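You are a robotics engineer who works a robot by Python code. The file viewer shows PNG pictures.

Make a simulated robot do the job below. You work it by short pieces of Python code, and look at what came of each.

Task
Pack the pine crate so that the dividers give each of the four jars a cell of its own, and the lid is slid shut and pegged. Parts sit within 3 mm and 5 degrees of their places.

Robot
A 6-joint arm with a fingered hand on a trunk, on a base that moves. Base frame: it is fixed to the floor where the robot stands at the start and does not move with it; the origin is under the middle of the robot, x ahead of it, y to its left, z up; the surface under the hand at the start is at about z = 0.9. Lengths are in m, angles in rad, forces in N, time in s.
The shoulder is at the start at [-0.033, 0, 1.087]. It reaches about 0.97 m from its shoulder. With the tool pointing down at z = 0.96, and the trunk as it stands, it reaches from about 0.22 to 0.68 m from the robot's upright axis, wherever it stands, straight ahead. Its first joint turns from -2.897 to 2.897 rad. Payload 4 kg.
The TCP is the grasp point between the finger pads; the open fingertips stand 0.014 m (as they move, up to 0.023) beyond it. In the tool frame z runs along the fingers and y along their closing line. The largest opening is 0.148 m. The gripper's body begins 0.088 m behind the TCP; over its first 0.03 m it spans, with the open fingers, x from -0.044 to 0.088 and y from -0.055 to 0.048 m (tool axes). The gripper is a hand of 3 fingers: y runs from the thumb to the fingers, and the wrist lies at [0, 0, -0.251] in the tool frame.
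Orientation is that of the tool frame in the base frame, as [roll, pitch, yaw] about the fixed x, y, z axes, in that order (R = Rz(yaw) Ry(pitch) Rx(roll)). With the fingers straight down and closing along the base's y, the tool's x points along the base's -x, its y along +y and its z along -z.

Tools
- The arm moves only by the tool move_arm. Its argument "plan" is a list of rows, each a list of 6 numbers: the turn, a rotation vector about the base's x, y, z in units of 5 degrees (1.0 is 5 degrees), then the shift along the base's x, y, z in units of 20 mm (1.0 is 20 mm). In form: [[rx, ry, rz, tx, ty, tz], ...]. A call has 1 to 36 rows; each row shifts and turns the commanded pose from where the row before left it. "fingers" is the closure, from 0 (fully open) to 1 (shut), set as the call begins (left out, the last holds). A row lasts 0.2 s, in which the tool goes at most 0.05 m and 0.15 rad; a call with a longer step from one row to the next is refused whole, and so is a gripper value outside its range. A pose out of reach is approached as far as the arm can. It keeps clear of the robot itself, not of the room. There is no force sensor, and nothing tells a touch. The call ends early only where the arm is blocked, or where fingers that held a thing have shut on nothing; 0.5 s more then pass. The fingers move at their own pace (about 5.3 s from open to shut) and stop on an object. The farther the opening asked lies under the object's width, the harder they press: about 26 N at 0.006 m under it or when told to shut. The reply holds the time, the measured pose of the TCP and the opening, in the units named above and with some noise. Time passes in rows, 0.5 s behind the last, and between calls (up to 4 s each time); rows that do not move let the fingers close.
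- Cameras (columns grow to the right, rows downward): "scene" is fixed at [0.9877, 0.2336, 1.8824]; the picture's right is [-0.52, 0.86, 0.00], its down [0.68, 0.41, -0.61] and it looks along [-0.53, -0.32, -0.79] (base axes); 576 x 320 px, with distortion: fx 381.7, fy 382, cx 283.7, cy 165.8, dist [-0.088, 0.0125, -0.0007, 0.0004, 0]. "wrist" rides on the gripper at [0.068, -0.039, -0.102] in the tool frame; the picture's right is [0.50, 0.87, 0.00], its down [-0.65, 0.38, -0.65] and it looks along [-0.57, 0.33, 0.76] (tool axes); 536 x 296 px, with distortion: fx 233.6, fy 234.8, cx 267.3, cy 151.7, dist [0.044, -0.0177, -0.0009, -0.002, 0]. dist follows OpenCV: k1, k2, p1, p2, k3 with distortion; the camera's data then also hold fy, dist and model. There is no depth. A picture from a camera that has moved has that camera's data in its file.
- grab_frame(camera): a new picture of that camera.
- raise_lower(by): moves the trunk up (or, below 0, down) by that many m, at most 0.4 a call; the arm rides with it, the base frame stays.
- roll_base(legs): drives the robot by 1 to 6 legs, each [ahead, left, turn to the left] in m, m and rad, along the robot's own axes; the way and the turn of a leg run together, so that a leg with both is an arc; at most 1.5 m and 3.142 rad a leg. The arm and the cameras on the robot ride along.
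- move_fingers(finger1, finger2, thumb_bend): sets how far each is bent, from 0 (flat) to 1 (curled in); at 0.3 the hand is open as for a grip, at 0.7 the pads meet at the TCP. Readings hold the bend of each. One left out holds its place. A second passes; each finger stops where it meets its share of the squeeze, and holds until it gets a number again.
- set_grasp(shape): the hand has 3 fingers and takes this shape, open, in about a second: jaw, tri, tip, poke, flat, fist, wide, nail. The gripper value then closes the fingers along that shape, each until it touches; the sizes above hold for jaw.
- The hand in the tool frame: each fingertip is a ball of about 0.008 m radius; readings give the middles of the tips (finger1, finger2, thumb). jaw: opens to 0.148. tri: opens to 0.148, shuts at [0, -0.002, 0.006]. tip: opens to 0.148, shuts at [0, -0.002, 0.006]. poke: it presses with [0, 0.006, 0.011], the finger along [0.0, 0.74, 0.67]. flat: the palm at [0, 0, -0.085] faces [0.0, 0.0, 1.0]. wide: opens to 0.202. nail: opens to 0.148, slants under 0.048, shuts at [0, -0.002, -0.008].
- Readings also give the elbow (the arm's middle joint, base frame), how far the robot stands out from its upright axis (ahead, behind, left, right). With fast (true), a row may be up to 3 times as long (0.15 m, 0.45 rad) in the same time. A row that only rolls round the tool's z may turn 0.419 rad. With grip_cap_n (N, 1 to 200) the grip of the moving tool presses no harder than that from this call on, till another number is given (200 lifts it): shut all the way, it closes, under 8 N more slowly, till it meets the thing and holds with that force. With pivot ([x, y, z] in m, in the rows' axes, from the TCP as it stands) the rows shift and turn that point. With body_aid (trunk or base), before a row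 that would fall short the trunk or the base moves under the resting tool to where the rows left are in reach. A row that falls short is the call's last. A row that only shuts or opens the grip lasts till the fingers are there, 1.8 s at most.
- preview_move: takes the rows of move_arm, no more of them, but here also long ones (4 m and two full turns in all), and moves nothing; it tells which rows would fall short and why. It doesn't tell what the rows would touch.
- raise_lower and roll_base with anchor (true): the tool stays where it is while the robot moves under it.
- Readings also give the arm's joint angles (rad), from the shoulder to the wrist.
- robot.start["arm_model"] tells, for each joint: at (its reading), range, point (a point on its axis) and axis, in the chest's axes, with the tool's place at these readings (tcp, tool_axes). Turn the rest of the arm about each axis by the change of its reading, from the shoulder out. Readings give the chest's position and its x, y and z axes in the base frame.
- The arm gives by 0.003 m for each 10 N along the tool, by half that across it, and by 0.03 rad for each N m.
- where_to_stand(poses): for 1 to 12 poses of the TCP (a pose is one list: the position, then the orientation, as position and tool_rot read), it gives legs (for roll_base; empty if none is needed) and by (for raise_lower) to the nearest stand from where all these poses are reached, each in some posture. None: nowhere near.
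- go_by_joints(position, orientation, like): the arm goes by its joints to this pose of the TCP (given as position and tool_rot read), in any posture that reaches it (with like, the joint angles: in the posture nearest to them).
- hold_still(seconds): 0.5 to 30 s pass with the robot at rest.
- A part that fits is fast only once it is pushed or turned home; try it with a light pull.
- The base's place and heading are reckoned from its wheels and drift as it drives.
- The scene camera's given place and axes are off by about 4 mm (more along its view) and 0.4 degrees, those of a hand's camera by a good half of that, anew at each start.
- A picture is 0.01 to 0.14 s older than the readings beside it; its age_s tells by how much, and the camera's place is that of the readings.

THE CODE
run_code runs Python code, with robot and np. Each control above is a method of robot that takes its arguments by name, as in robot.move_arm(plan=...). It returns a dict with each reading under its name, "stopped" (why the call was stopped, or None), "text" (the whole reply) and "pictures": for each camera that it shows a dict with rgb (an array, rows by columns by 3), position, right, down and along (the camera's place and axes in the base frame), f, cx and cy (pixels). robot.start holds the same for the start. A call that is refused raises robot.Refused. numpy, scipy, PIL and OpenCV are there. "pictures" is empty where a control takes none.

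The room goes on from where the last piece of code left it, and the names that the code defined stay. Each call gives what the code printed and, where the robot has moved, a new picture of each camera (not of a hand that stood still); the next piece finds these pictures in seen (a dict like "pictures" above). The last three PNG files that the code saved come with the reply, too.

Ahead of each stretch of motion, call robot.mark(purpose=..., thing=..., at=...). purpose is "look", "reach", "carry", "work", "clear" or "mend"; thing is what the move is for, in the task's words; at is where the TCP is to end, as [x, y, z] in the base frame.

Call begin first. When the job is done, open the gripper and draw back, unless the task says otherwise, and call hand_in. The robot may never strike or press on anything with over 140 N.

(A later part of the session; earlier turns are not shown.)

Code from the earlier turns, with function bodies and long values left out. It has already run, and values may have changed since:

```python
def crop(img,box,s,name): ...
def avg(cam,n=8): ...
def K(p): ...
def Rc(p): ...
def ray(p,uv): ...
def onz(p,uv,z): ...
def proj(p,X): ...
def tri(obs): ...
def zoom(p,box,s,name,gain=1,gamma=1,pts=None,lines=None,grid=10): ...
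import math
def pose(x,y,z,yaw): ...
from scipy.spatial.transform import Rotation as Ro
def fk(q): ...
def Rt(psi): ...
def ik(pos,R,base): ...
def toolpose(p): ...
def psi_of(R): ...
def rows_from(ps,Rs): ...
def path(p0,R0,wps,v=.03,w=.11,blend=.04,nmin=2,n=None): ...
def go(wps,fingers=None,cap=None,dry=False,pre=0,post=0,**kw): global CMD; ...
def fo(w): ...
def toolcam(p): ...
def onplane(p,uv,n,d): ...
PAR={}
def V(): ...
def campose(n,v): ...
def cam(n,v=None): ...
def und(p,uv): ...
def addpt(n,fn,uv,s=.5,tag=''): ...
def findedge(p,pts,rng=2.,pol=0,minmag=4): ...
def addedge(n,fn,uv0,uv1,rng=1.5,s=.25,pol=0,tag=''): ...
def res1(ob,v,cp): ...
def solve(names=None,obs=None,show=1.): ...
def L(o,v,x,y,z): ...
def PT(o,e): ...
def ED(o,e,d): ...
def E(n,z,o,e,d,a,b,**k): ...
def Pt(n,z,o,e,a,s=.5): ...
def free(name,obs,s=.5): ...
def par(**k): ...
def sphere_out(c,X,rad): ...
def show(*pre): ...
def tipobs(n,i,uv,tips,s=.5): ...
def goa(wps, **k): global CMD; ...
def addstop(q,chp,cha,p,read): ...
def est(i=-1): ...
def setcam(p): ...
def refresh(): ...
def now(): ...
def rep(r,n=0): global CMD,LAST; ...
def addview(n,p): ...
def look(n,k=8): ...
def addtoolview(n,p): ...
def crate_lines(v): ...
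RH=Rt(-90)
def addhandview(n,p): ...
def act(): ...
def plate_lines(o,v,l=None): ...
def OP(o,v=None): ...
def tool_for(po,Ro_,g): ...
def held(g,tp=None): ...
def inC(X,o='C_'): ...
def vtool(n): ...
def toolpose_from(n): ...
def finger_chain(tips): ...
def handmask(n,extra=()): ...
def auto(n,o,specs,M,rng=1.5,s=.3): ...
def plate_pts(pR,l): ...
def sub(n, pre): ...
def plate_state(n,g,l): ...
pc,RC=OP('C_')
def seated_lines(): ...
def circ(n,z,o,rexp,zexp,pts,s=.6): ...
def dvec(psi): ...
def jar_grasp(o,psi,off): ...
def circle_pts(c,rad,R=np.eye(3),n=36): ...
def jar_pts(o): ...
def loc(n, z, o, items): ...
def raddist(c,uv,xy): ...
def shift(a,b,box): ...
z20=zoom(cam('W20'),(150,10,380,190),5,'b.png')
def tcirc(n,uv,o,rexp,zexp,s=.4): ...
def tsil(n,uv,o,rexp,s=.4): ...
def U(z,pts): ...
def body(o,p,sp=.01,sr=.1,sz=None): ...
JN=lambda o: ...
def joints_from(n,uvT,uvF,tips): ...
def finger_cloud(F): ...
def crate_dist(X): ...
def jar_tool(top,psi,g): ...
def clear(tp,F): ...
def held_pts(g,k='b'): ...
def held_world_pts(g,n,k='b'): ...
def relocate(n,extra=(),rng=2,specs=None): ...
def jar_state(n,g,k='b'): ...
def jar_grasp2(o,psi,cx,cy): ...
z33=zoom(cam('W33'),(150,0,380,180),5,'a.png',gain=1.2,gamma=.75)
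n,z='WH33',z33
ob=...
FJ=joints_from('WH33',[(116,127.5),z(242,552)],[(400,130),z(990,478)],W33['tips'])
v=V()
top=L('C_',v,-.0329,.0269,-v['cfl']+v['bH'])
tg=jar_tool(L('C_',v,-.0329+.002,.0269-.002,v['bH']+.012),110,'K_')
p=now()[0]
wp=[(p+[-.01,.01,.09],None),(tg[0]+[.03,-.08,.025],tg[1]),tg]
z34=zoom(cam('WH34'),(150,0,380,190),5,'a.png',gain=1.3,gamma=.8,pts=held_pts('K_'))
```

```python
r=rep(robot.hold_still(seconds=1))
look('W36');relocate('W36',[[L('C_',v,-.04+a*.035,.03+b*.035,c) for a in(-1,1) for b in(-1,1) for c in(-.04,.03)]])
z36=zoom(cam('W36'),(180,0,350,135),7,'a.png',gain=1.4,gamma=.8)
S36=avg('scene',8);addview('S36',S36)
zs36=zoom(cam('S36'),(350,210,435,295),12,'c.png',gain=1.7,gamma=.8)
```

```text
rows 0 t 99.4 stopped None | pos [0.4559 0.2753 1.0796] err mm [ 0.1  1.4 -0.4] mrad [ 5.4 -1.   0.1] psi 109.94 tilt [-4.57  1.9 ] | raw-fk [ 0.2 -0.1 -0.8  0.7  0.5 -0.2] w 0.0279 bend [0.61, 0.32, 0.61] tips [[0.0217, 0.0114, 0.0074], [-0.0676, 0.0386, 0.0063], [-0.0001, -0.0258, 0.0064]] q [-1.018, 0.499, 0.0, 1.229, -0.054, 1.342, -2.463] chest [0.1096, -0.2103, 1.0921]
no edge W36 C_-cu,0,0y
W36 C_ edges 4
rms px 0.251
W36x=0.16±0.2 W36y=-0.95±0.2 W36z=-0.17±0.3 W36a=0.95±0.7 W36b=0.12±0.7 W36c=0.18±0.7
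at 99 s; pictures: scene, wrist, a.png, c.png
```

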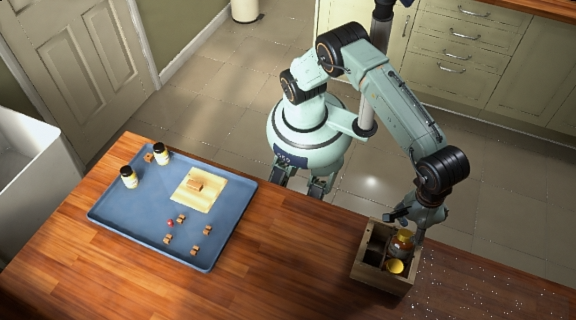

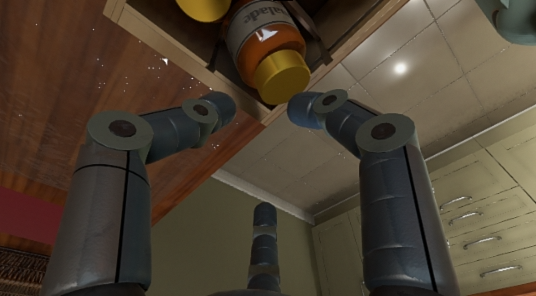

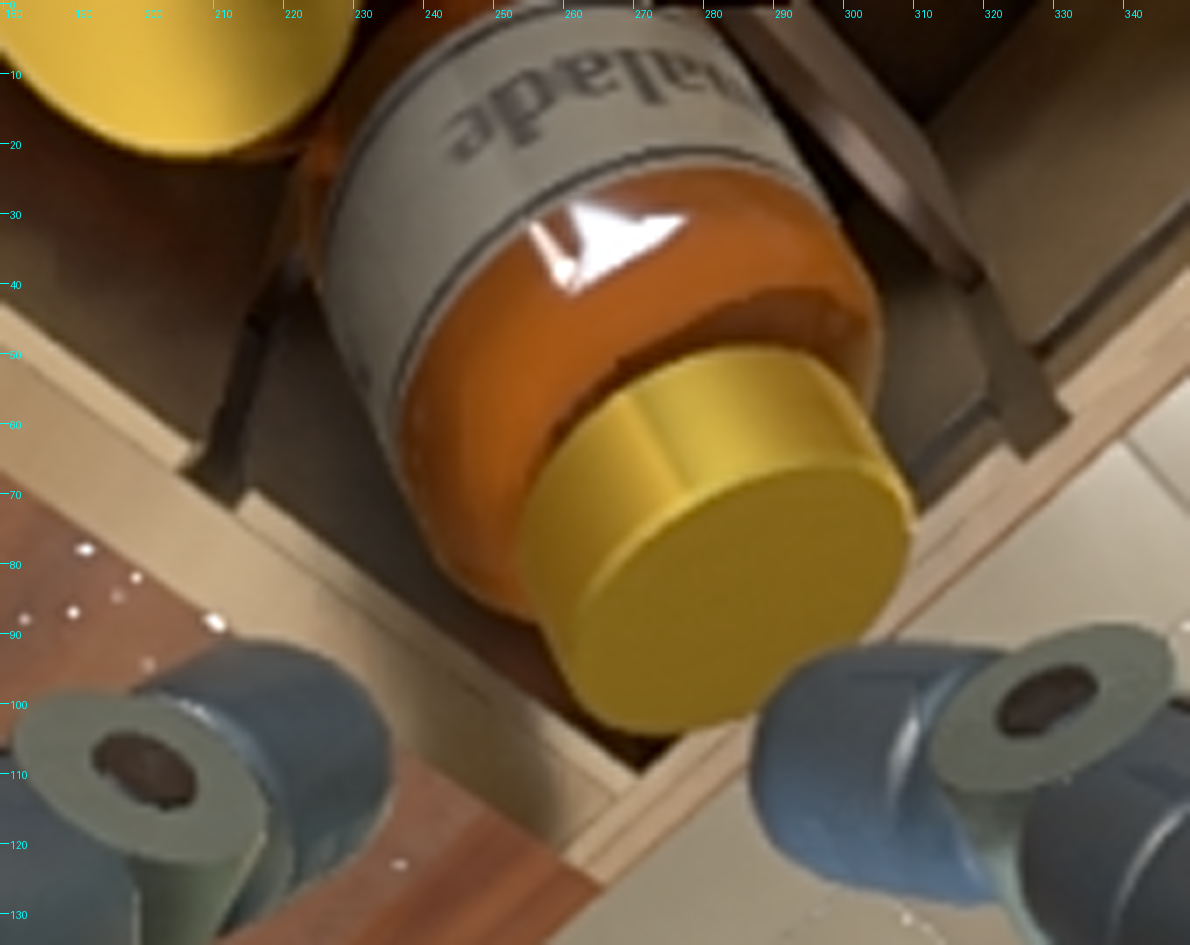

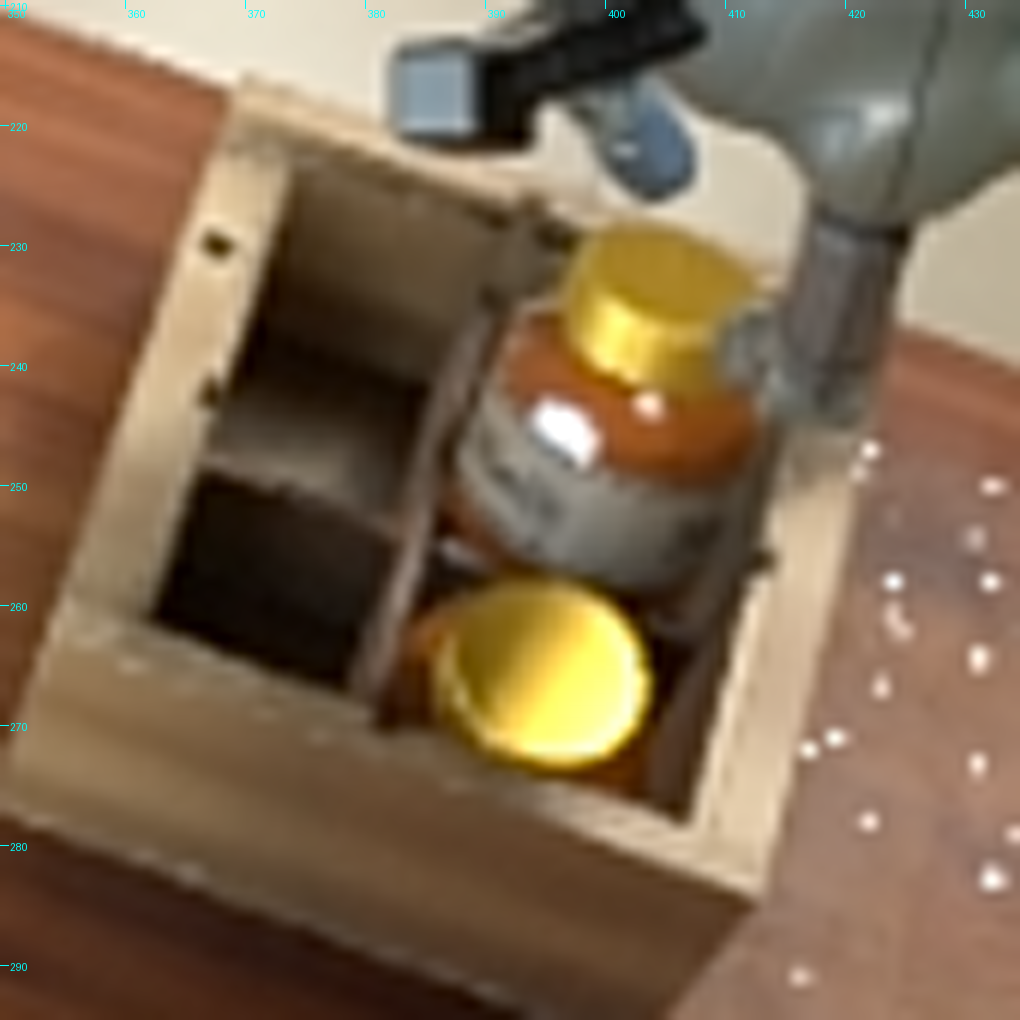

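```python
n,z='W36',z36
body('P2',L('C_',v,-.045,.03,.02),sr=.4,sp=.02);PAR['P2ry'][0]=-.3
ob=[tcirc(n,U(z,[(570,680),(610,722),(670,735),(740,719),(870,625),(912,545),(885,478),(815,461),(700,495),(610,570)]),'P2','bF','0'),
tcirc(n,U(z,[(745,345),(660,367),(580,425),(530,495)]),'P2','bC','-bc'),
tcirc(n,U(z,[(700,150),(770,163),(580,177),(480,250),(410,350)]),'P2','bL','-bl1'),
tcirc(n,U(z,[(480,25),(400,90),(340,185)]),'P2','bL','-bl2'),
tsil(n,U(z,[(335,335),(390,465),(730,35),(815,190)]),'P2','bL'),
tcirc('S36',U(zs36,[(575,262),(640,222),(710,240),(755,290),(630,318),(700,338)]),'P2','bF','0',s=.8)]
solve(JN('P2'),ob);show('P2')
p,R=OP('P2');print(inC(p)*1e3,R[:,2]@RC,inC(p-R[:,2]*v['bH'])*1e3)
zoom(cam('W36'),(180,0,350,135),6,'a.png',gain=1.4,gamma=.8,pts=held_pts('P2'))
zoom(cam('S36'),(350,210,435,295),10,'c.png',gain=1.7,gamma=.8,pts=held_pts('P2'))
```

```text
res W36 P2sil [ 0.23  0.47  1.14 -0.17]
rms px 0.421
P2x=434.96±0.2 P2y=268.31±0.2 P2z=1006.77±0.6 P2th=0.00±0.0 P2rx=63.67±4.9 P2ry=-476.49±5.8
[-51.8135  27.5791  11.4406] [-0.4624  0.0029  0.8867] [-18.9719  27.3761 -51.5324]
at 99 s; pictures: a.png, c.png
```

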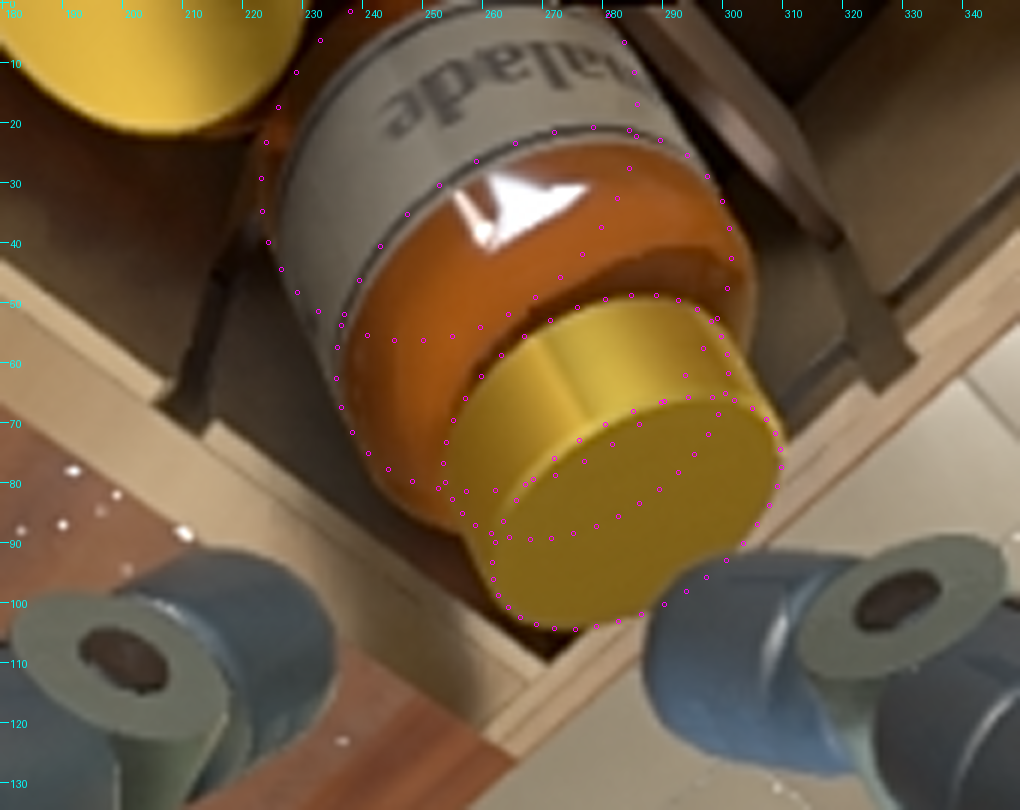

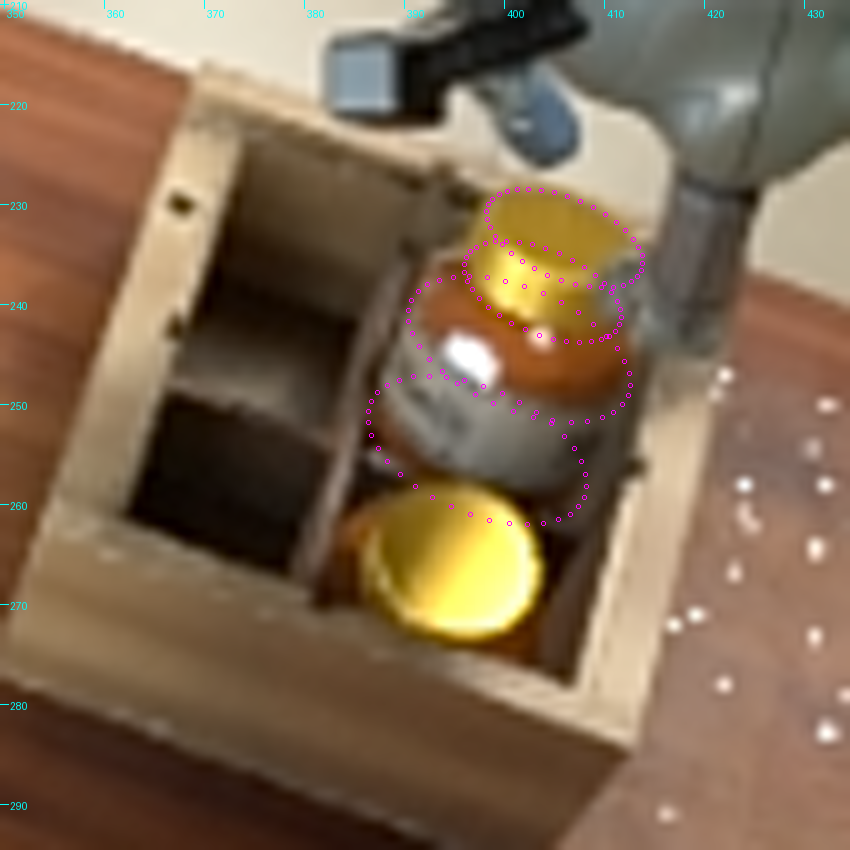

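```python
zoom(cam('S36'),(370,215,430,285),15,'c.png',gain=1.7,gamma=.8,pts=held_pts('P2')[:72]+held_pts('P1')[:36],lines=crate_lines(V())[:10]+seated_lines())
zs36b=zoom(cam('S36'),(370,215,430,285),15,'b.png',gain=1.5,gamma=.9)
zoom(cam('W36'),(180,0,350,135),6,'a.png',gain=1.4,gamma=.8,pts=held_pts('P1')[:36],lines=crate_lines(V())+seated_lines())
```

```text
at 99 s; pictures: c.png, b.png, a.png
```

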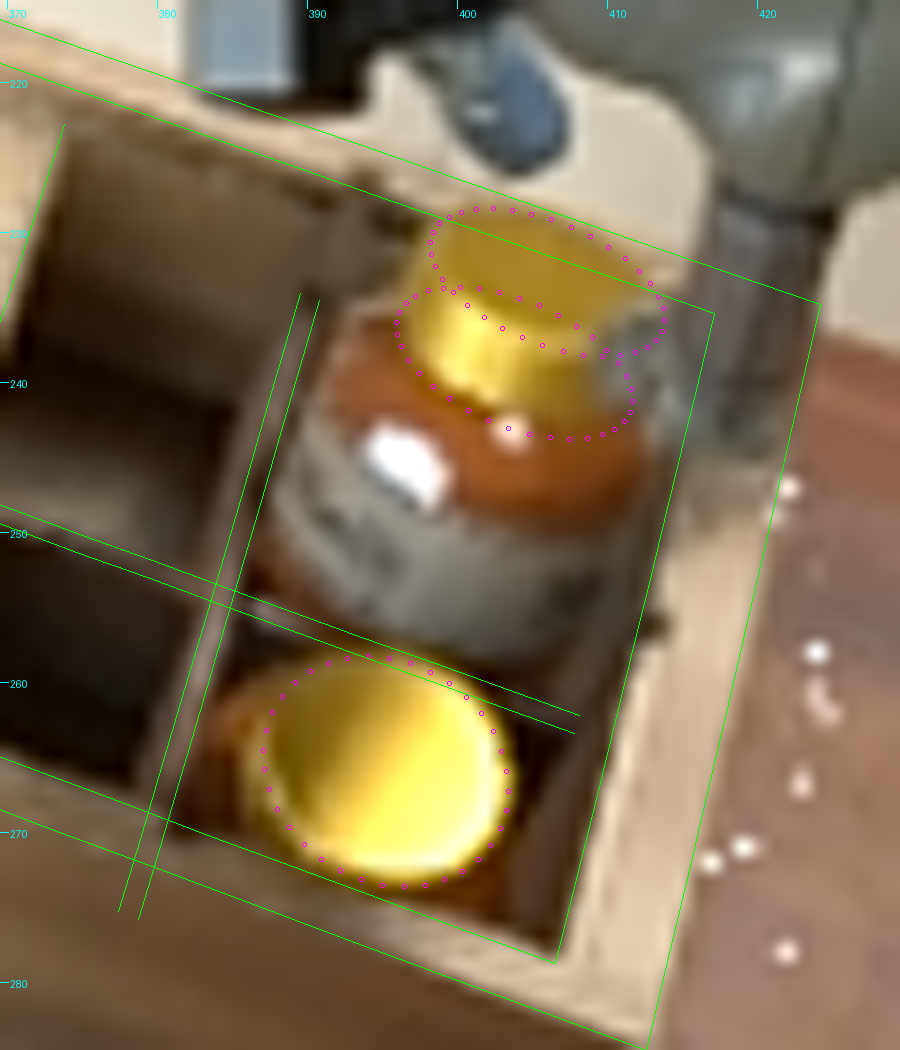

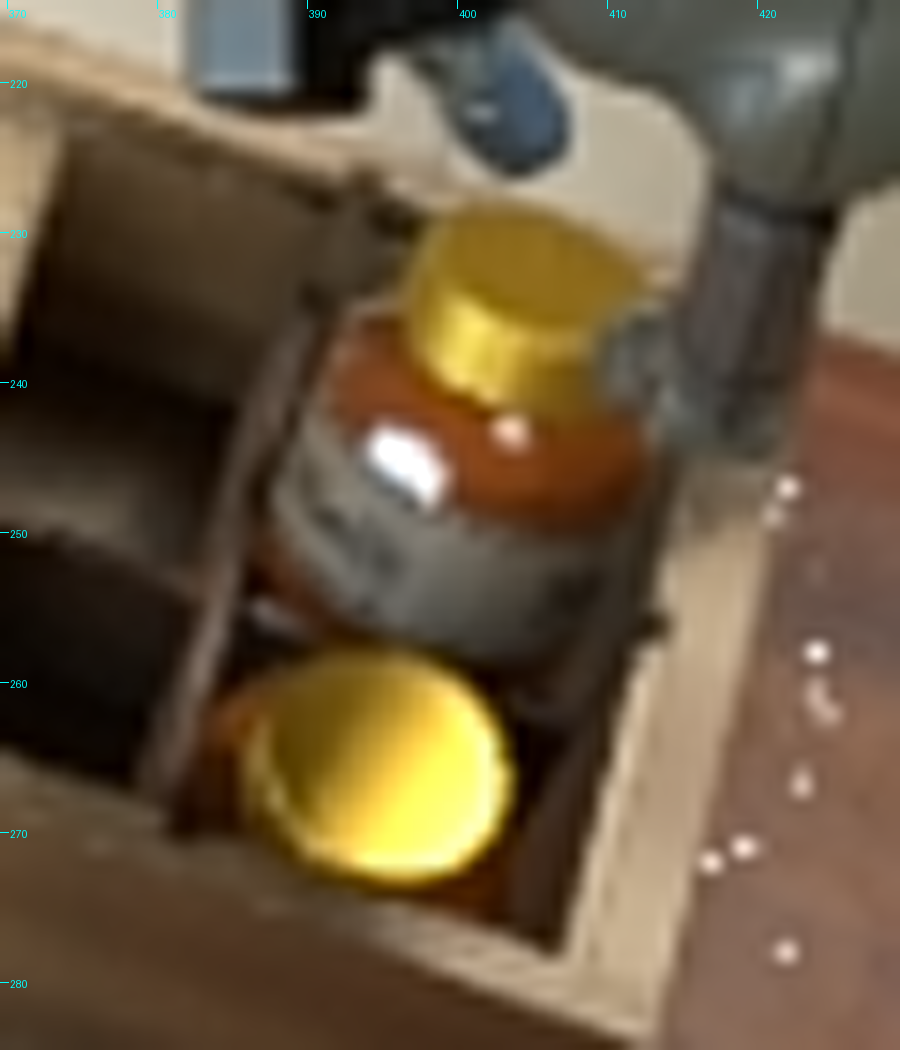

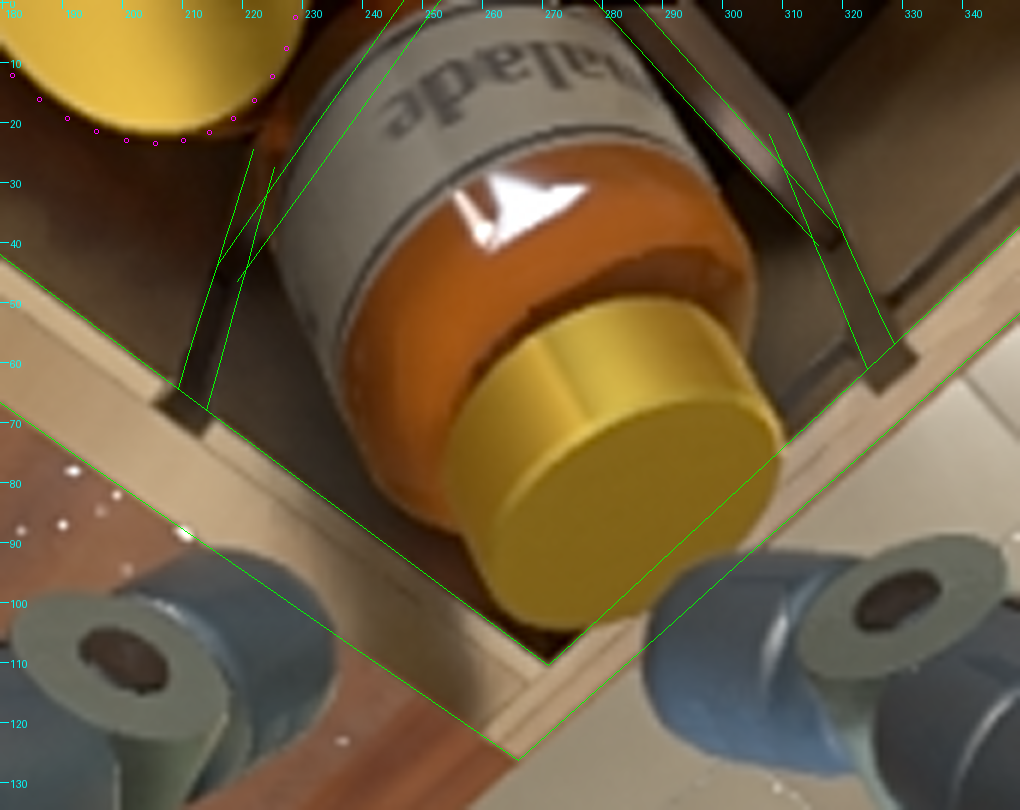

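```python
def hand_on(o,psi,cx,cy,up):
    p,R=OP(o);RHw=R@Ro.from_euler('z',psi+90,degrees=True).as_matrix()
    return p+RHw@[-cx,-cy,up],RHw@RH
tg=hand_on('P2',131,.005,.012,.03);print(tg[0],psi_of(tg[1]))
print(ik(tg[0],tg[1],(.1703,-.2074,.0023)))
CMD=list(toolpose_from('W36'))
go([tg,hand_on('P2',131,0,.01,0)],v=.015,w=.07,dry=True)
```

```text
[0.4174 0.2788 1.0322] (np.float64(131.96), array([26.26,  3.51]))
(array([-1.29,  0.37,  1.73, -0.77,  0.93, -2.13]), np.float64(0.0))
13 every row is in reach
fingertips at the last pose, as now bent (base frame): [[0.436, 0.254, 1.0], [0.364, 0.304, 0.967], [0.447, 0.293, 1.009]]
at 99 s; pictures: scene, wrist
```

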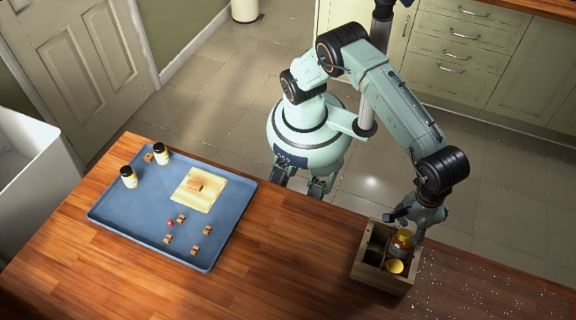

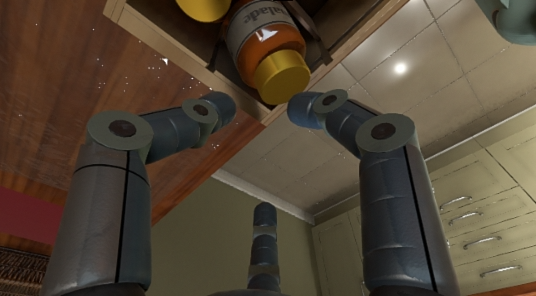

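```python
robot.mark(purpose="mend",thing="second marmalade jar",at=hand_on('P2',136,0,.01,0)[0].tolist())
r=rep(robot.move_fingers(finger1=.5))
CMD=list(toolpose_from('W36'))
r=go([hand_on('P2',136,.005,.012,.033)],v=.015,w=.07,cap=26)
look('W37');relocate('W37',[held_pts('P2')])
z37=zoom(cam('W37'),(170,0,350,160),6,'a.png',gain=1.3,gamma=.8,pts=held_pts('P2'))
zoom(cam('W37'),(0,0,536,296),2,'b.png',gain=1.3,gamma=.8,lines=crate_lines(V()))
```

```text
rows 0 t 100.7 stopped None | pos [0.4559 0.2753 1.0796] err mm [-0.5  0.7  0.6] mrad [0.8 0.6 0. ] psi 109.94 tilt [-4.57  1.9 ] | raw-fk [ 0.2 -0.1 -0.8  0.7  0.4 -0.2] w 0.0461 bend [0.51, 0.32, 0.61] tips [[0.0384, 0.0223, 0.0053], [-0.0676, 0.0386, 0.0063], [-0.0001, -0.0258, 0.0064]] q [-1.018, 0.499, 0.0, 1.229, -0.054, 1.342, -2.463] chest [0.1096, -0.2103, 1.0921]
rows 13 t 103.7 stopped None | pos [0.4144 0.2785 1.0341] err mm [-0.6  0.2 -0.3] mrad [ 0.7  5.8 -2.4] psi 136.78 tilt [25.98  3.48] | raw-fk [ 0.6  0.7 -1.3  0.3 -1.7 -1.7] w 0.0468 bend [0.5, 0.32, 0.61] tips [[0.0397, 0.0224, 0.0059], [-0.0676, 0.0386, 0.0063], [-0.0001, -0.0258, 0.0064]] q [-1.297, 0.375, 0.0, 1.719, -0.754, 0.939, -2.222] chest [0.1096, -0.2103, 1.0921]
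no edge W37 C_0,-cvm,-clowx
W37 C_ edges 10
  res W37 C_-ciu,0,0y [-0.02  1.14]
rms px 0.35
W37x=0.59±0.1 W37y=-0.47±0.1 W37z=-0.05±0.2 W37a=0.43±0.7 W37b=0.48±0.6 W37c=0.14±0.6
at 104 s; pictures: scene, wrist, a.png, b.png
```

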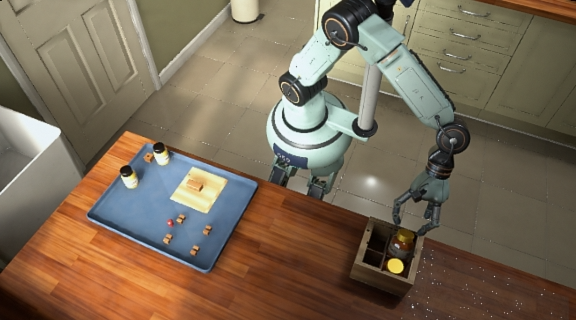

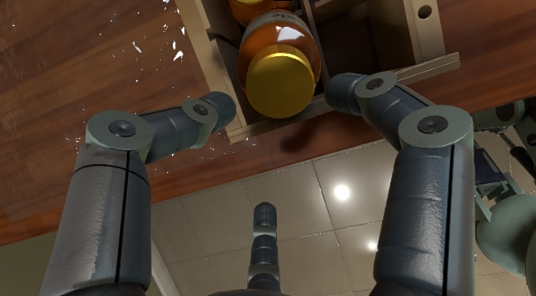

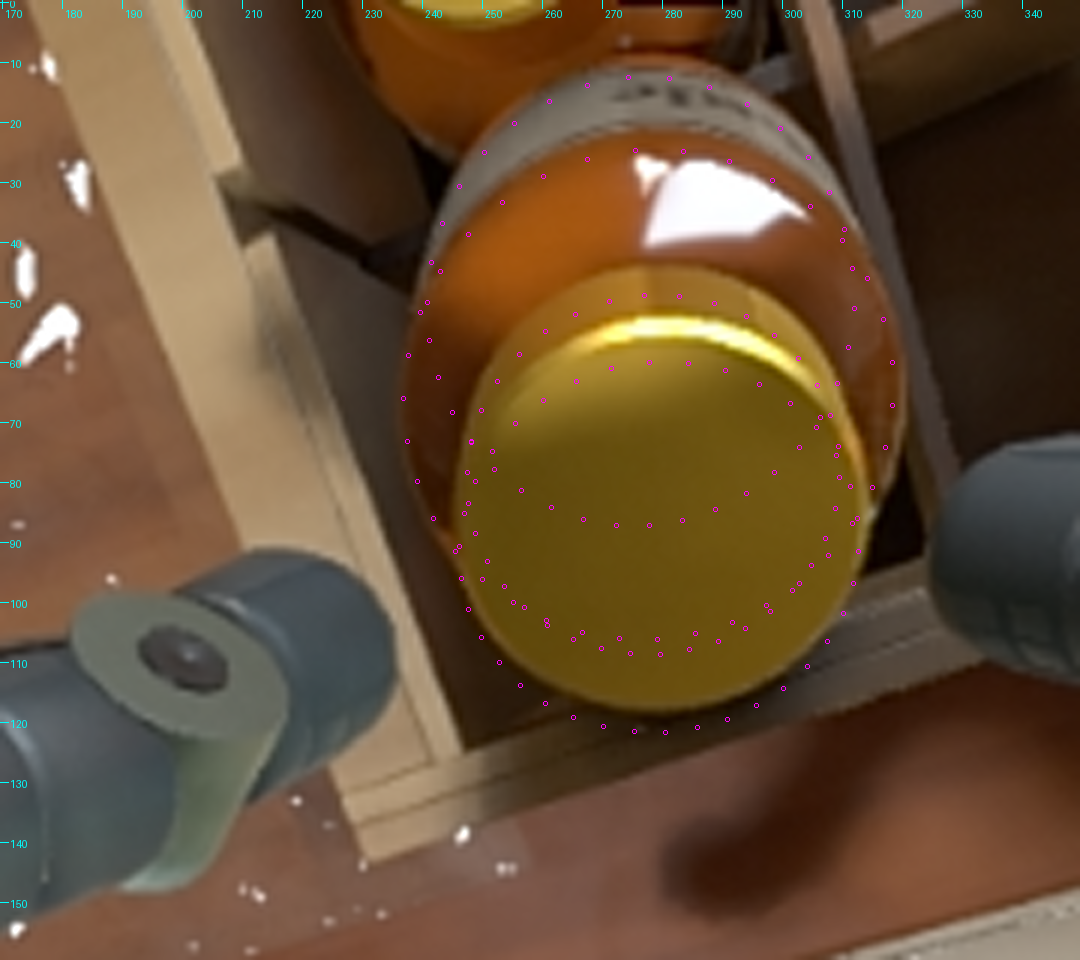

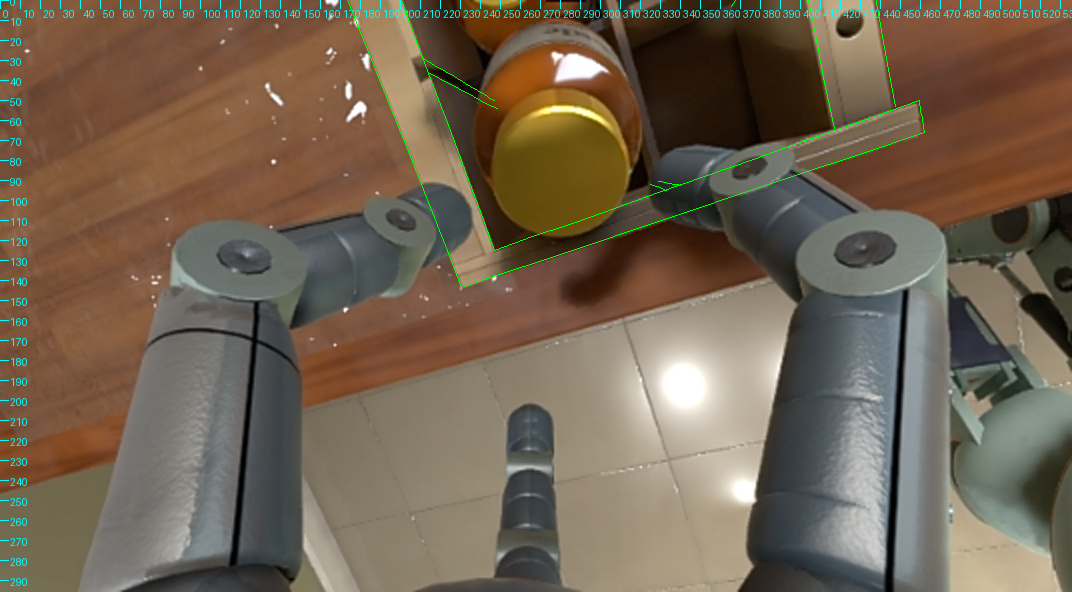

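```python
ob36=ob[:5]
n,z='W37',z37
ob37=[tcirc(n,U(z,[(455,530),(485,620),(560,688),(660,712),(760,683),(835,615),(868,520)]),'P2','bF','0'),
tcirc(n,U(z,[(665,262),(750,282),(810,330),(580,278),(510,330)]),'P2','bC','-bc'),
tcirc(n,U(z,[(660,120),(740,138),(580,135),(500,183)]),'P2','bL','-bl1'),
tsil(n,U(z,[(432,240),(413,305),(845,200),(880,270)]),'P2','bL')]
ob20=[tcirc('W20',U(z20,[(368,540),(403,636),(480,698),(575,717),(670,695),(744,631),(772,545)]),'U_','bF','0'),
tcirc('W20',U(z20,[(575,303),(660,322),(720,372),(490,323),(425,375)]),'U_','bC','-bc'),
tcirc('W20',U(z20,[(575,156),(660,168),(740,218),(490,173)]),'U_','bL','-bl1'),
tcirc('W20',U(z20,[(575,93),(650,104),(700,130),(500,107),(450,137)]),'U_','bL','-bl2'),
tcirc('W20',U(z20,[(575,75),(640,84),(510,88)]),'U_','bB','-bH+.001'),
tsil('W20',U(z20,[(383,215),(355,295),(765,215),(793,295)]),'U_','bL'),
dict(k='f',n='W20',fn=lambda v,o,R,ob:np.array([(v['U_z']-v['bH']-v['trz'])*4,(v['bL']-v['bB']-.0008)*4]),s=.5,tag='tray')]
PAR['U_z'][2]=.01
n,z='WH34',z34
body('K_',(.0,.007,0),sz=.004,sr=.3)
ob34=[tcirc(n,U(z,[(405,625),(435,700),(510,752),(600,769),(690,751),(765,697),(799,620)]),'K_','bF','0'),
tcirc(n,U(z,[(600,386),(690,404),(750,450),(520,402),(455,445)]),'K_','bC','-bc'),
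tcirc(n,U(z,[(590,211),(680,227),(760,280),(490,231),(410,287)]),'K_','bL','-bl1'),
tcirc(n,U(z,[(580,108),(660,119),(730,160),(500,123),(425,178)]),'K_','bL','-bl2'),
tcirc(n,U(z,[(580,74),(660,87),(720,122),(500,90),(440,130)]),'K_','bB','-bH+.001'),
tsil(n,U(z,[(372,255),(357,345),(786,245),(812,335)]),'K_','bL')]
solve(JN('P2')+JN('U_')+JN('K_')+['bF','bC','bL','bl1','bl2','bB','bc','bH'],ob36+ob37+ob20+ob34);show('P2','U_','K_','b')
v=V();p,R=OP('P2');print(inC(p)*1e3,R[:,2]@RC,inC(p-R[:,2]*v['bH'])*1e3)
tg=hand_on('P2',136,.0008,.0097,0);print([(crate_dist(tg[0][None]+tg[1]@t)*1e3).round(1) for t in np.array([[0.0397, 0.0224, 0.0059],[.029,.018,.008], [-0.0676, 0.0386, 0.0063], [-0.0001, -0.0258, 0.0064]])])
```

```text
res WH34 K_bL-bl1 [ 0.28 -0.16 -1.25  0.39 -0.06]
rms px 0.389
bR=28.27±0.8 bC=20.98±0.2 bH=73.19±0.6 bc=15.79±0.3 bF=20.54±0.1 bL=29.35±0.1 bl1=34.63±0.2 bl2=60.69±0.3 bB=28.70±0.3 U_x=669.38±0.2 U_y=-437.07±0.1 U_z=976.77±0.4 U_th=0.00±0.0 U_rx=0.04±1.7 U_ry=-0.05±1.9 K_x=0.84±0.2 K_y=5.97±0.2 K_z=-0.28±0.4 K_th=0.00±0.0 K_rx=121.71±4.3 K_ry=117.43±3.7 P2x=437.64±0.1 P2y=267.00±0.1 P2z=1011.31±0.3 P2th=0.00±0.0 P2rx=62.92±3.5 P2ry=-472.22±6.1
[-49.3422  25.9137  15.9787] [-0.4586  0.003   0.8887] [-15.7807  25.6938 -49.0606]
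[array([22.]), array([18.8]), array([42.2]), array([18.8])]
at 104 s; pictures: none, as the robot has not moved
```

```python
CMD=list(toolpose_from('W37'))
r=go([hand_on('P2',136,.004,.012,.004),hand_on('P2',136,.0005,.0105,-.001)],v=.008,blend=.006)
look('W38');addhandview('WH38',W38)
q,Q=now();print(RH@Q.T@(OP('P2')[0]-q))
r=rep(robot.move_fingers(finger1=.66))
r=rep(robot.hold_still(seconds=.5))
look('W39');addhandview('WH39',W39)
z39=zoom(cam('W39'),(150,0,380,190),5,'a.png',gain=1.3,gamma=.8,pts=held_pts('P2'))
```

```text
rows 7 t 105.3 stopped None | pos [0.4309 0.2753 1.0085] err mm [-0.7  0.5  0.9] mrad [ 1.6  1.3 -1.1] psi 136.86 tilt [25.98  3.52] | raw-fk [-0.1 -0.6 -0.3 -2.7 -2.3 -0.9] w 0.0473 bend [0.5, 0.32, 0.61] tips [[0.0397, 0.0224, 0.0059], [-0.0676, 0.0386, 0.0063], [-0.0001, -0.0258, 0.0064]] q [-1.255, 0.408, 0.0, 1.74, -0.785, 0.874, -2.208] chest [0.1096, -0.2103, 1.0921]
[ 0.0007  0.011  -0.    ]
rows 0 t 106.6 stopped None | pos [0.4314 0.2734 1.0097] err mm [-0.2 -1.4  2.1] mrad [ 0.6  0.5 -4.4] psi 136.65 tilt [26.03  3.39] | raw-fk [ 0.8  0.5 -0.4  1.  -1.3  2. ] w 0.036 bend [0.57, 0.32, 0.61] tips [[0.0246, 0.0169, 0.0091], [-0.0676, 0.0386, 0.0063], [0.0002, -0.0287, 0.0066]] q [-1.255, 0.405, 0.0, 1.742, -0.785, 0.878, -2.206] chest [0.1097, -0.2107, 1.0921]
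rows 0 t 107.1 stopped None | pos [0.4327 0.2741 1.0094] err mm [ 1.1 -0.7  1.8] mrad [-1.3  0.4 -4.3] psi 136.66 tilt [26.04  3.29] | raw-fk [-1.1  0.3 -0.7  0.2 -0.2  2. ] w 0.0358 bend [0.57, 0.32, 0.59] tips [[0.0244, 0.0178, 0.0094], [-0.0676, 0.0386, 0.0063], [0.0003, -0.0271, 0.0063]] q [-1.253, 0.408, 0.0, 1.737, -0.784, 0.88, -2.21] chest [0.1099, -0.2105, 1.0921]
at 107 s; pictures: scene, wrist, a.png
```

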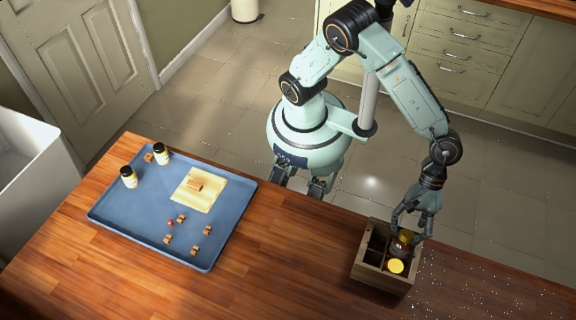

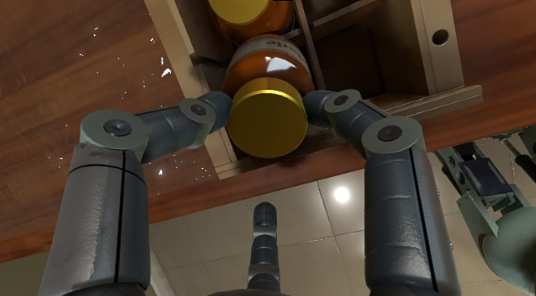

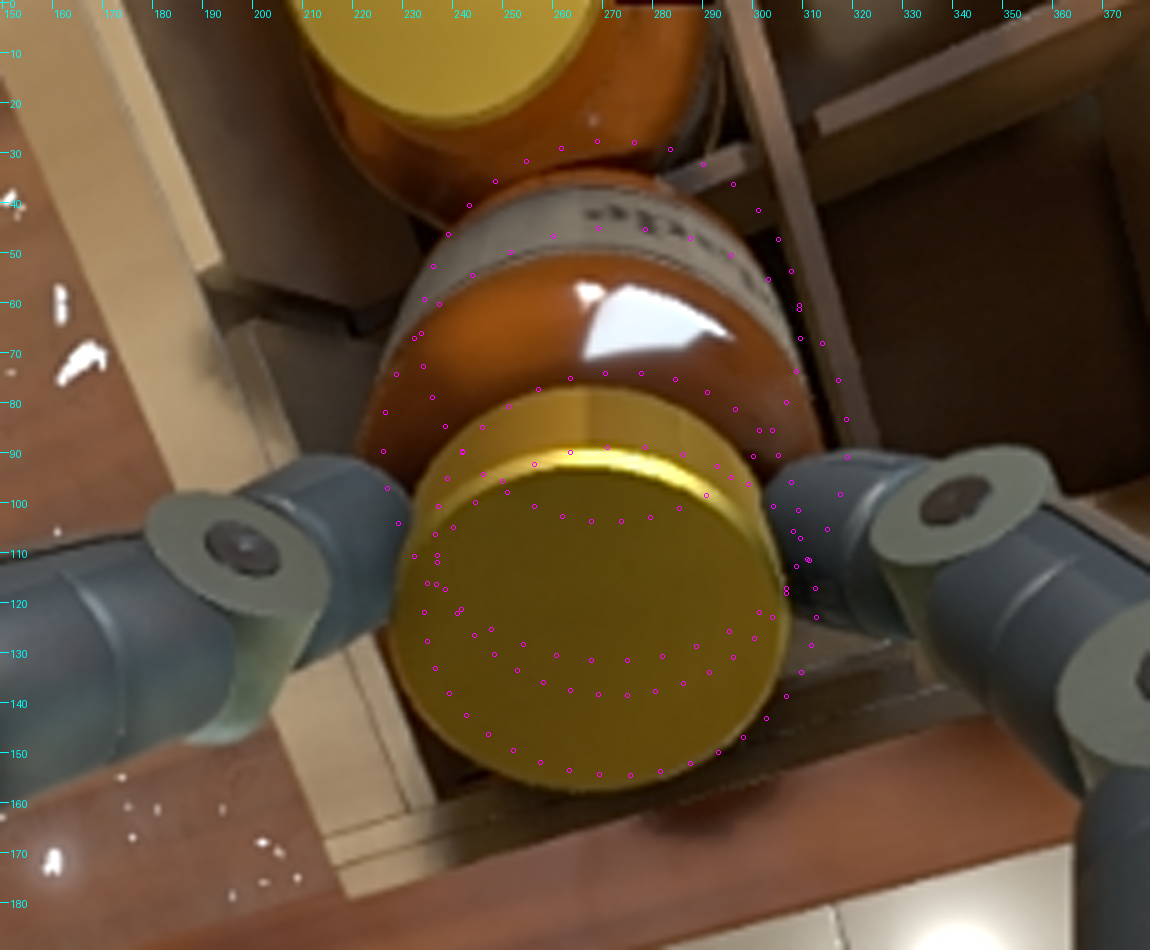

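```python
def jarfit(n,z,o,k,top=None,capb=None,l1=None,l2=None,bot=None,sil=None):
    ob=[]
    for pts,re,ze in((top,'F','0'),(capb,'C','-%sc'%k),(l1,'L','-%sl1'%k),(l2,'L','-%sl2'%k),(bot,'B','-%sH+.001'%k)):
        if pts: ob.append(tcirc(n,U(z,pts),o,k+re,ze))
    if sil: ob.append(tsil(n,U(z,sil),o,k+'L'))
    solve(JN(o),ob);show(o);return ob
jarfit('WH39',z39,'K_','b',top=[(389,620),(420,712),(495,773),(590,793),(685,772),(757,710),(790,615)],capb=[(590,385),(670,402),(735,450),(500,405),(440,455)],l1=[(600,246),(690,262),(760,310),(510,264),(430,315)],l2=[(595,186),(660,196),(520,198)],bot=[(595,168),(650,177),(540,177)],sil=[(403,305),(372,395),(785,295),(812,390)])
relocate('W39',[held_world_pts('K_','W39')],rng=3);b=jar_state('W39','K_')
p,R=held('K_',toolpose_from('W39'));print(R[:,2]@RC)
FJ=joints_from('WH39',[(116,127.5),z39(242,549)],[(389,134),z39(956,500)],W39['tips'])
v=V();top=L('C_',v,-.0329,.0269,-v['cfl']+v['bH'])
for psi in range(104,122,3): print(psi,clear(jar_tool(top,psi,'K_'),FJ))
```

```text
res WH39 K_bL-bl1 [-0.19  0.54  0.19 -0.93 -1.14]
  res WH39 K_sil [ 1.4  -0.04  0.71 -0.26]
rms px 0.487
K_x=-1.53±0.1 K_y=6.91±0.2 K_z=1.91±0.3 K_th=0.00±0.0 K_rx=-22.79±3.4 K_ry=-32.34±3.7
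W39 C_ edges 10
  res W39 C_-ciu,0,0y [2.62 2.99]
  res W39 C_-ciu,0,0y [ 0.96 -0.83]
rms px 0.946
W39x=0.39±0.1 W39y=-0.28±0.1 W39z=-0.05±0.1 W39a=0.17±0.7 W39b=0.31±0.6 W39c=-0.14±0.6
jar in crate mm: top [-49.2  28.7  18.2] bottom [-18.3  28.1 -48.2]
[-0.4226  0.0081  0.9063]
104 [10.6 -3. ]
107 [ 8.5 -1.1]
110 [6.4 0.9]
113 [4.5 3. ]
116 [2.6 5.2]
119 [0.7 7.4]
at 107 s; pictures: none, as the robot has not moved
```

```python
def jar_at(bot,th,psi,g='K_',k='b'):
    Rt_=Ro.from_rotvec(RC[:,1]*-math.radians(th)).as_matrix();top=L('C_',V(),*bot)+Rt_[:,2]*V()[k+'H']
    return tool_for(top,Rt_@Ro.from_euler('z',psi+90,degrees=True).as_matrix(),g)
CMD=list(toolpose_from('W39'));CMD[0]=CMD[0]-[0,0,.001]
r=go([jar_at((-.018,.027,-.042),24,134),jar_at((-.0235,.027,-.037),13,125)],v=.004,w=.04,blend=.003)
look('W40');addhandview('WH40',W40)
z40=zoom(cam('WH40'),(150,0,380,190),5,'a.png',gain=1.3,gamma=.8,pts=held_pts('K_'))
zoom(avg('scene',4),(350,200,440,295),9,'c.png',gain=1.5,gamma=.8)
```

```text
rows 11 t 109.7 stopped None | pos [0.4412 0.2758 1.0277] err mm [-1.1  1.6  1.1] mrad [ 2.4 -4.   4.6] psi 125.49 tilt [15.18  1.97] | raw-fk [-0.9  0.8 -1.  -1.4 -0.8  1.1] w 0.0358 bend [0.57, 0.32, 0.6] tips [[0.0234, 0.0201, 0.0092], [-0.0676, 0.0386, 0.0063], [-0.0002, -0.0251, 0.0048]] q [-1.166, 0.421, 0.0, 1.574, -0.459, 0.986, -2.365] chest [0.1097, -0.2102, 1.0921]
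at 110 s; pictures: scene, wrist, a.png, c.png
```

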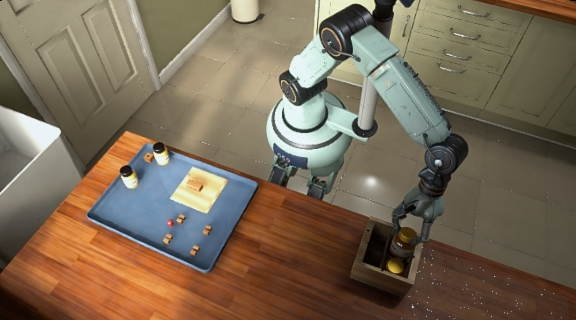

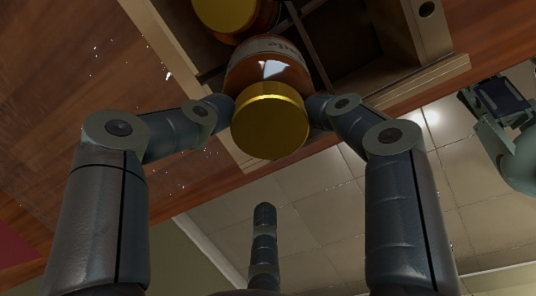

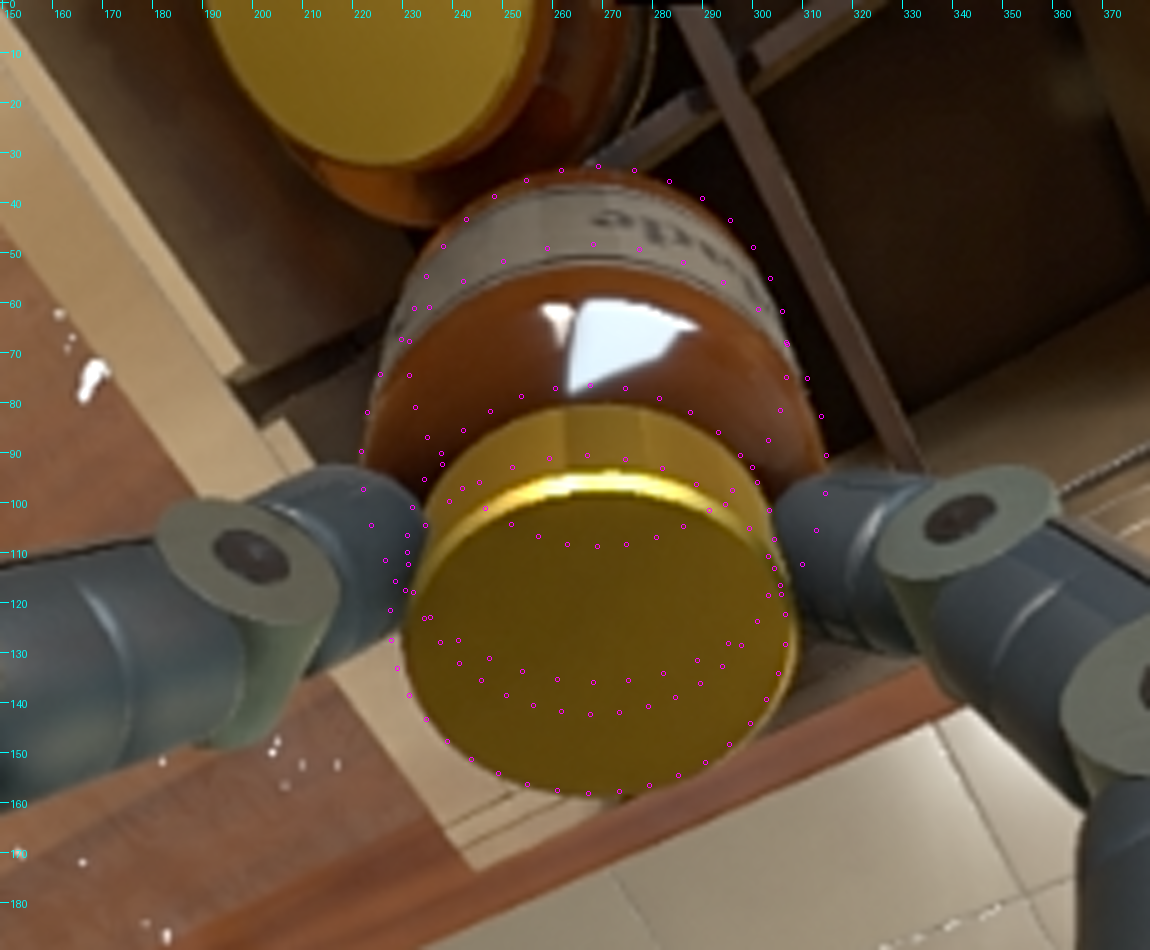

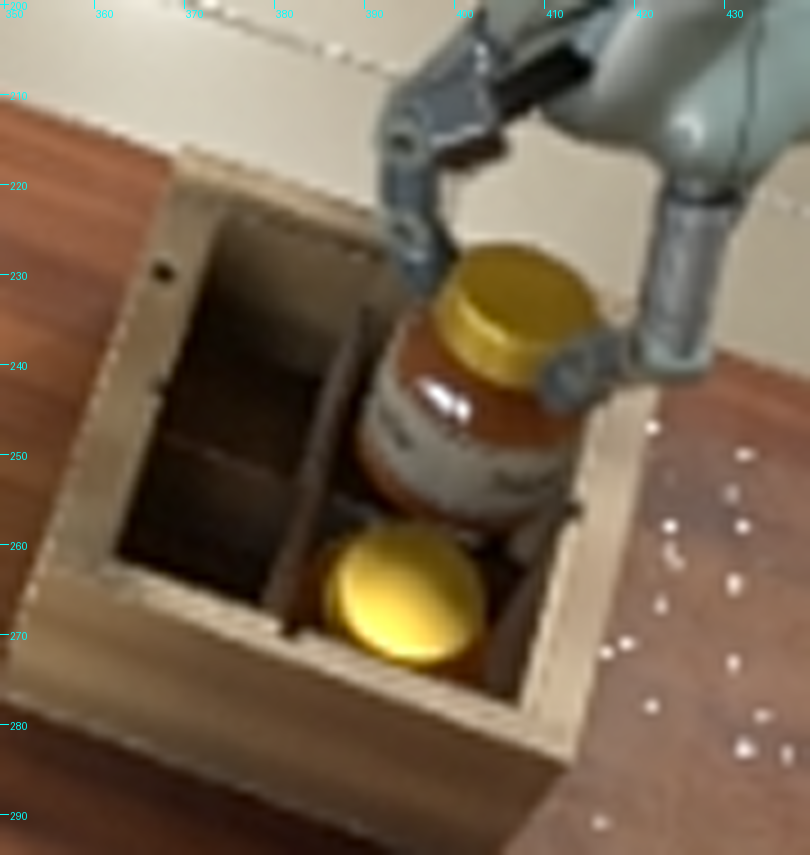

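```python
jarfit('WH40',z40,'K_','b',top=[(400,635),(430,720),(505,780),(600,798),(690,779),(765,718),(799,628)],capb=[(605,402),(685,418),(745,465),(520,420),(455,465)],l1=[(595,256),(680,271),(750,312),(500,275),(425,325)],l2=[(590,186),(660,199),(520,197)],bot=[(585,167),(650,178),(530,176)],sil=[(398,305),(372,400),(775,300),(805,390)])
relocate('W40',[held_world_pts('K_','W40')],rng=2);b=jar_state('W40','K_')
FJ=joints_from('WH40',[(117.5,128),z40(251,557)],[(390,135),z40(961,518)],W40['tips'])
for psi in range(107,122,3): print(psi,clear(jar_tool(top,psi,'K_'),FJ))
CMD=list(toolpose_from('W40'))
r=go([jar_at((-.032,.0266,-.034),0,113)],v=.004,w=.04)
look('W41');addhandview('WH41',W41)
relocate('W41',[held_world_pts('K_','W41')],rng=2);b=jar_state('W41','K_')
z41=zoom(cam('W41'),(150,0,380,190),5,'a.png',gain=1.4,gamma=.8,pts=held_world_pts('K_','W41'),lines=seated_lines())
```

```text
res WH40 K_bF0 [ 1.2   0.13  0.01 -0.18 -0.06 -0.4 ]
rms px 0.358
K_x=0.85±0.1 K_y=5.58±0.2 K_z=1.08±0.3 K_th=0.00±0.0 K_rx=-13.39±3.3 K_ry=22.69±3.3
no edge W40 C_-cu,0,0y
no edge W40 C_0,cvp,0x
no edge W40 C_0,-cvm,-clowx
no edge W40 C_0,-cv,-clowx
no edge W40 C_-ciu,0,0y
W40 C_ edges 9
rms px 0.201
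W40x=0.33±0.2 W40y=-1.06±0.1 W40z=0.13±0.3 W40a=0.91±0.7 W40b=0.33±0.7 W40c=0.03±0.7
jar in crate mm: top [-42.5  28.1  33.2] bottom [-21.9  29.4 -37. ]
107 [9.2 0. ]
110 [7. 2.]
113 [4.9 4.1]
116 [2.9 6.3]
119 [0.9 8.5]
rows 12 t 112.3 stopped None | pos [0.4518 0.2763 1.0338] err mm [-1.5  0.8  0.5] mrad [-1.3 -1.7 -2.6] psi 112.86 tilt [-0.8  -1.29] | raw-fk [ 0.1 -0.1 -2.  -3.1 -0.8 -1.4] w 0.0357 bend [0.57, 0.32, 0.6] tips [[0.0234, 0.0201, 0.0092], [-0.0676, 0.0386, 0.0063], [-0.0002, -0.0251, 0.0048]] q [-1.051, 0.532, 0.0, 1.312, -0.147, 1.246, -2.442] chest [0.1096, -0.2101, 1.0921]
no edge W41 C_-cu,0,0y
no edge W41 C_0,cv,0x
no edge W41 C_0,cv,0x
no edge W41 C_0,cvp,0x
no edge W41 C_-ciu,0,0y
W41 C_ edges 6
rms px 0.071
W41x=-0.20±0.2 W41y=-0.08±0.3 W41z=-0.22±0.2 W41a=0.14±0.7 W41b=-0.25±0.7 W41c=-0.03±0.7
jar in crate mm: top [-33.1  27.6  39.7] bottom [-32.9  27.5 -33.4]
at 112 s; pictures: scene, wrist, a.png
```

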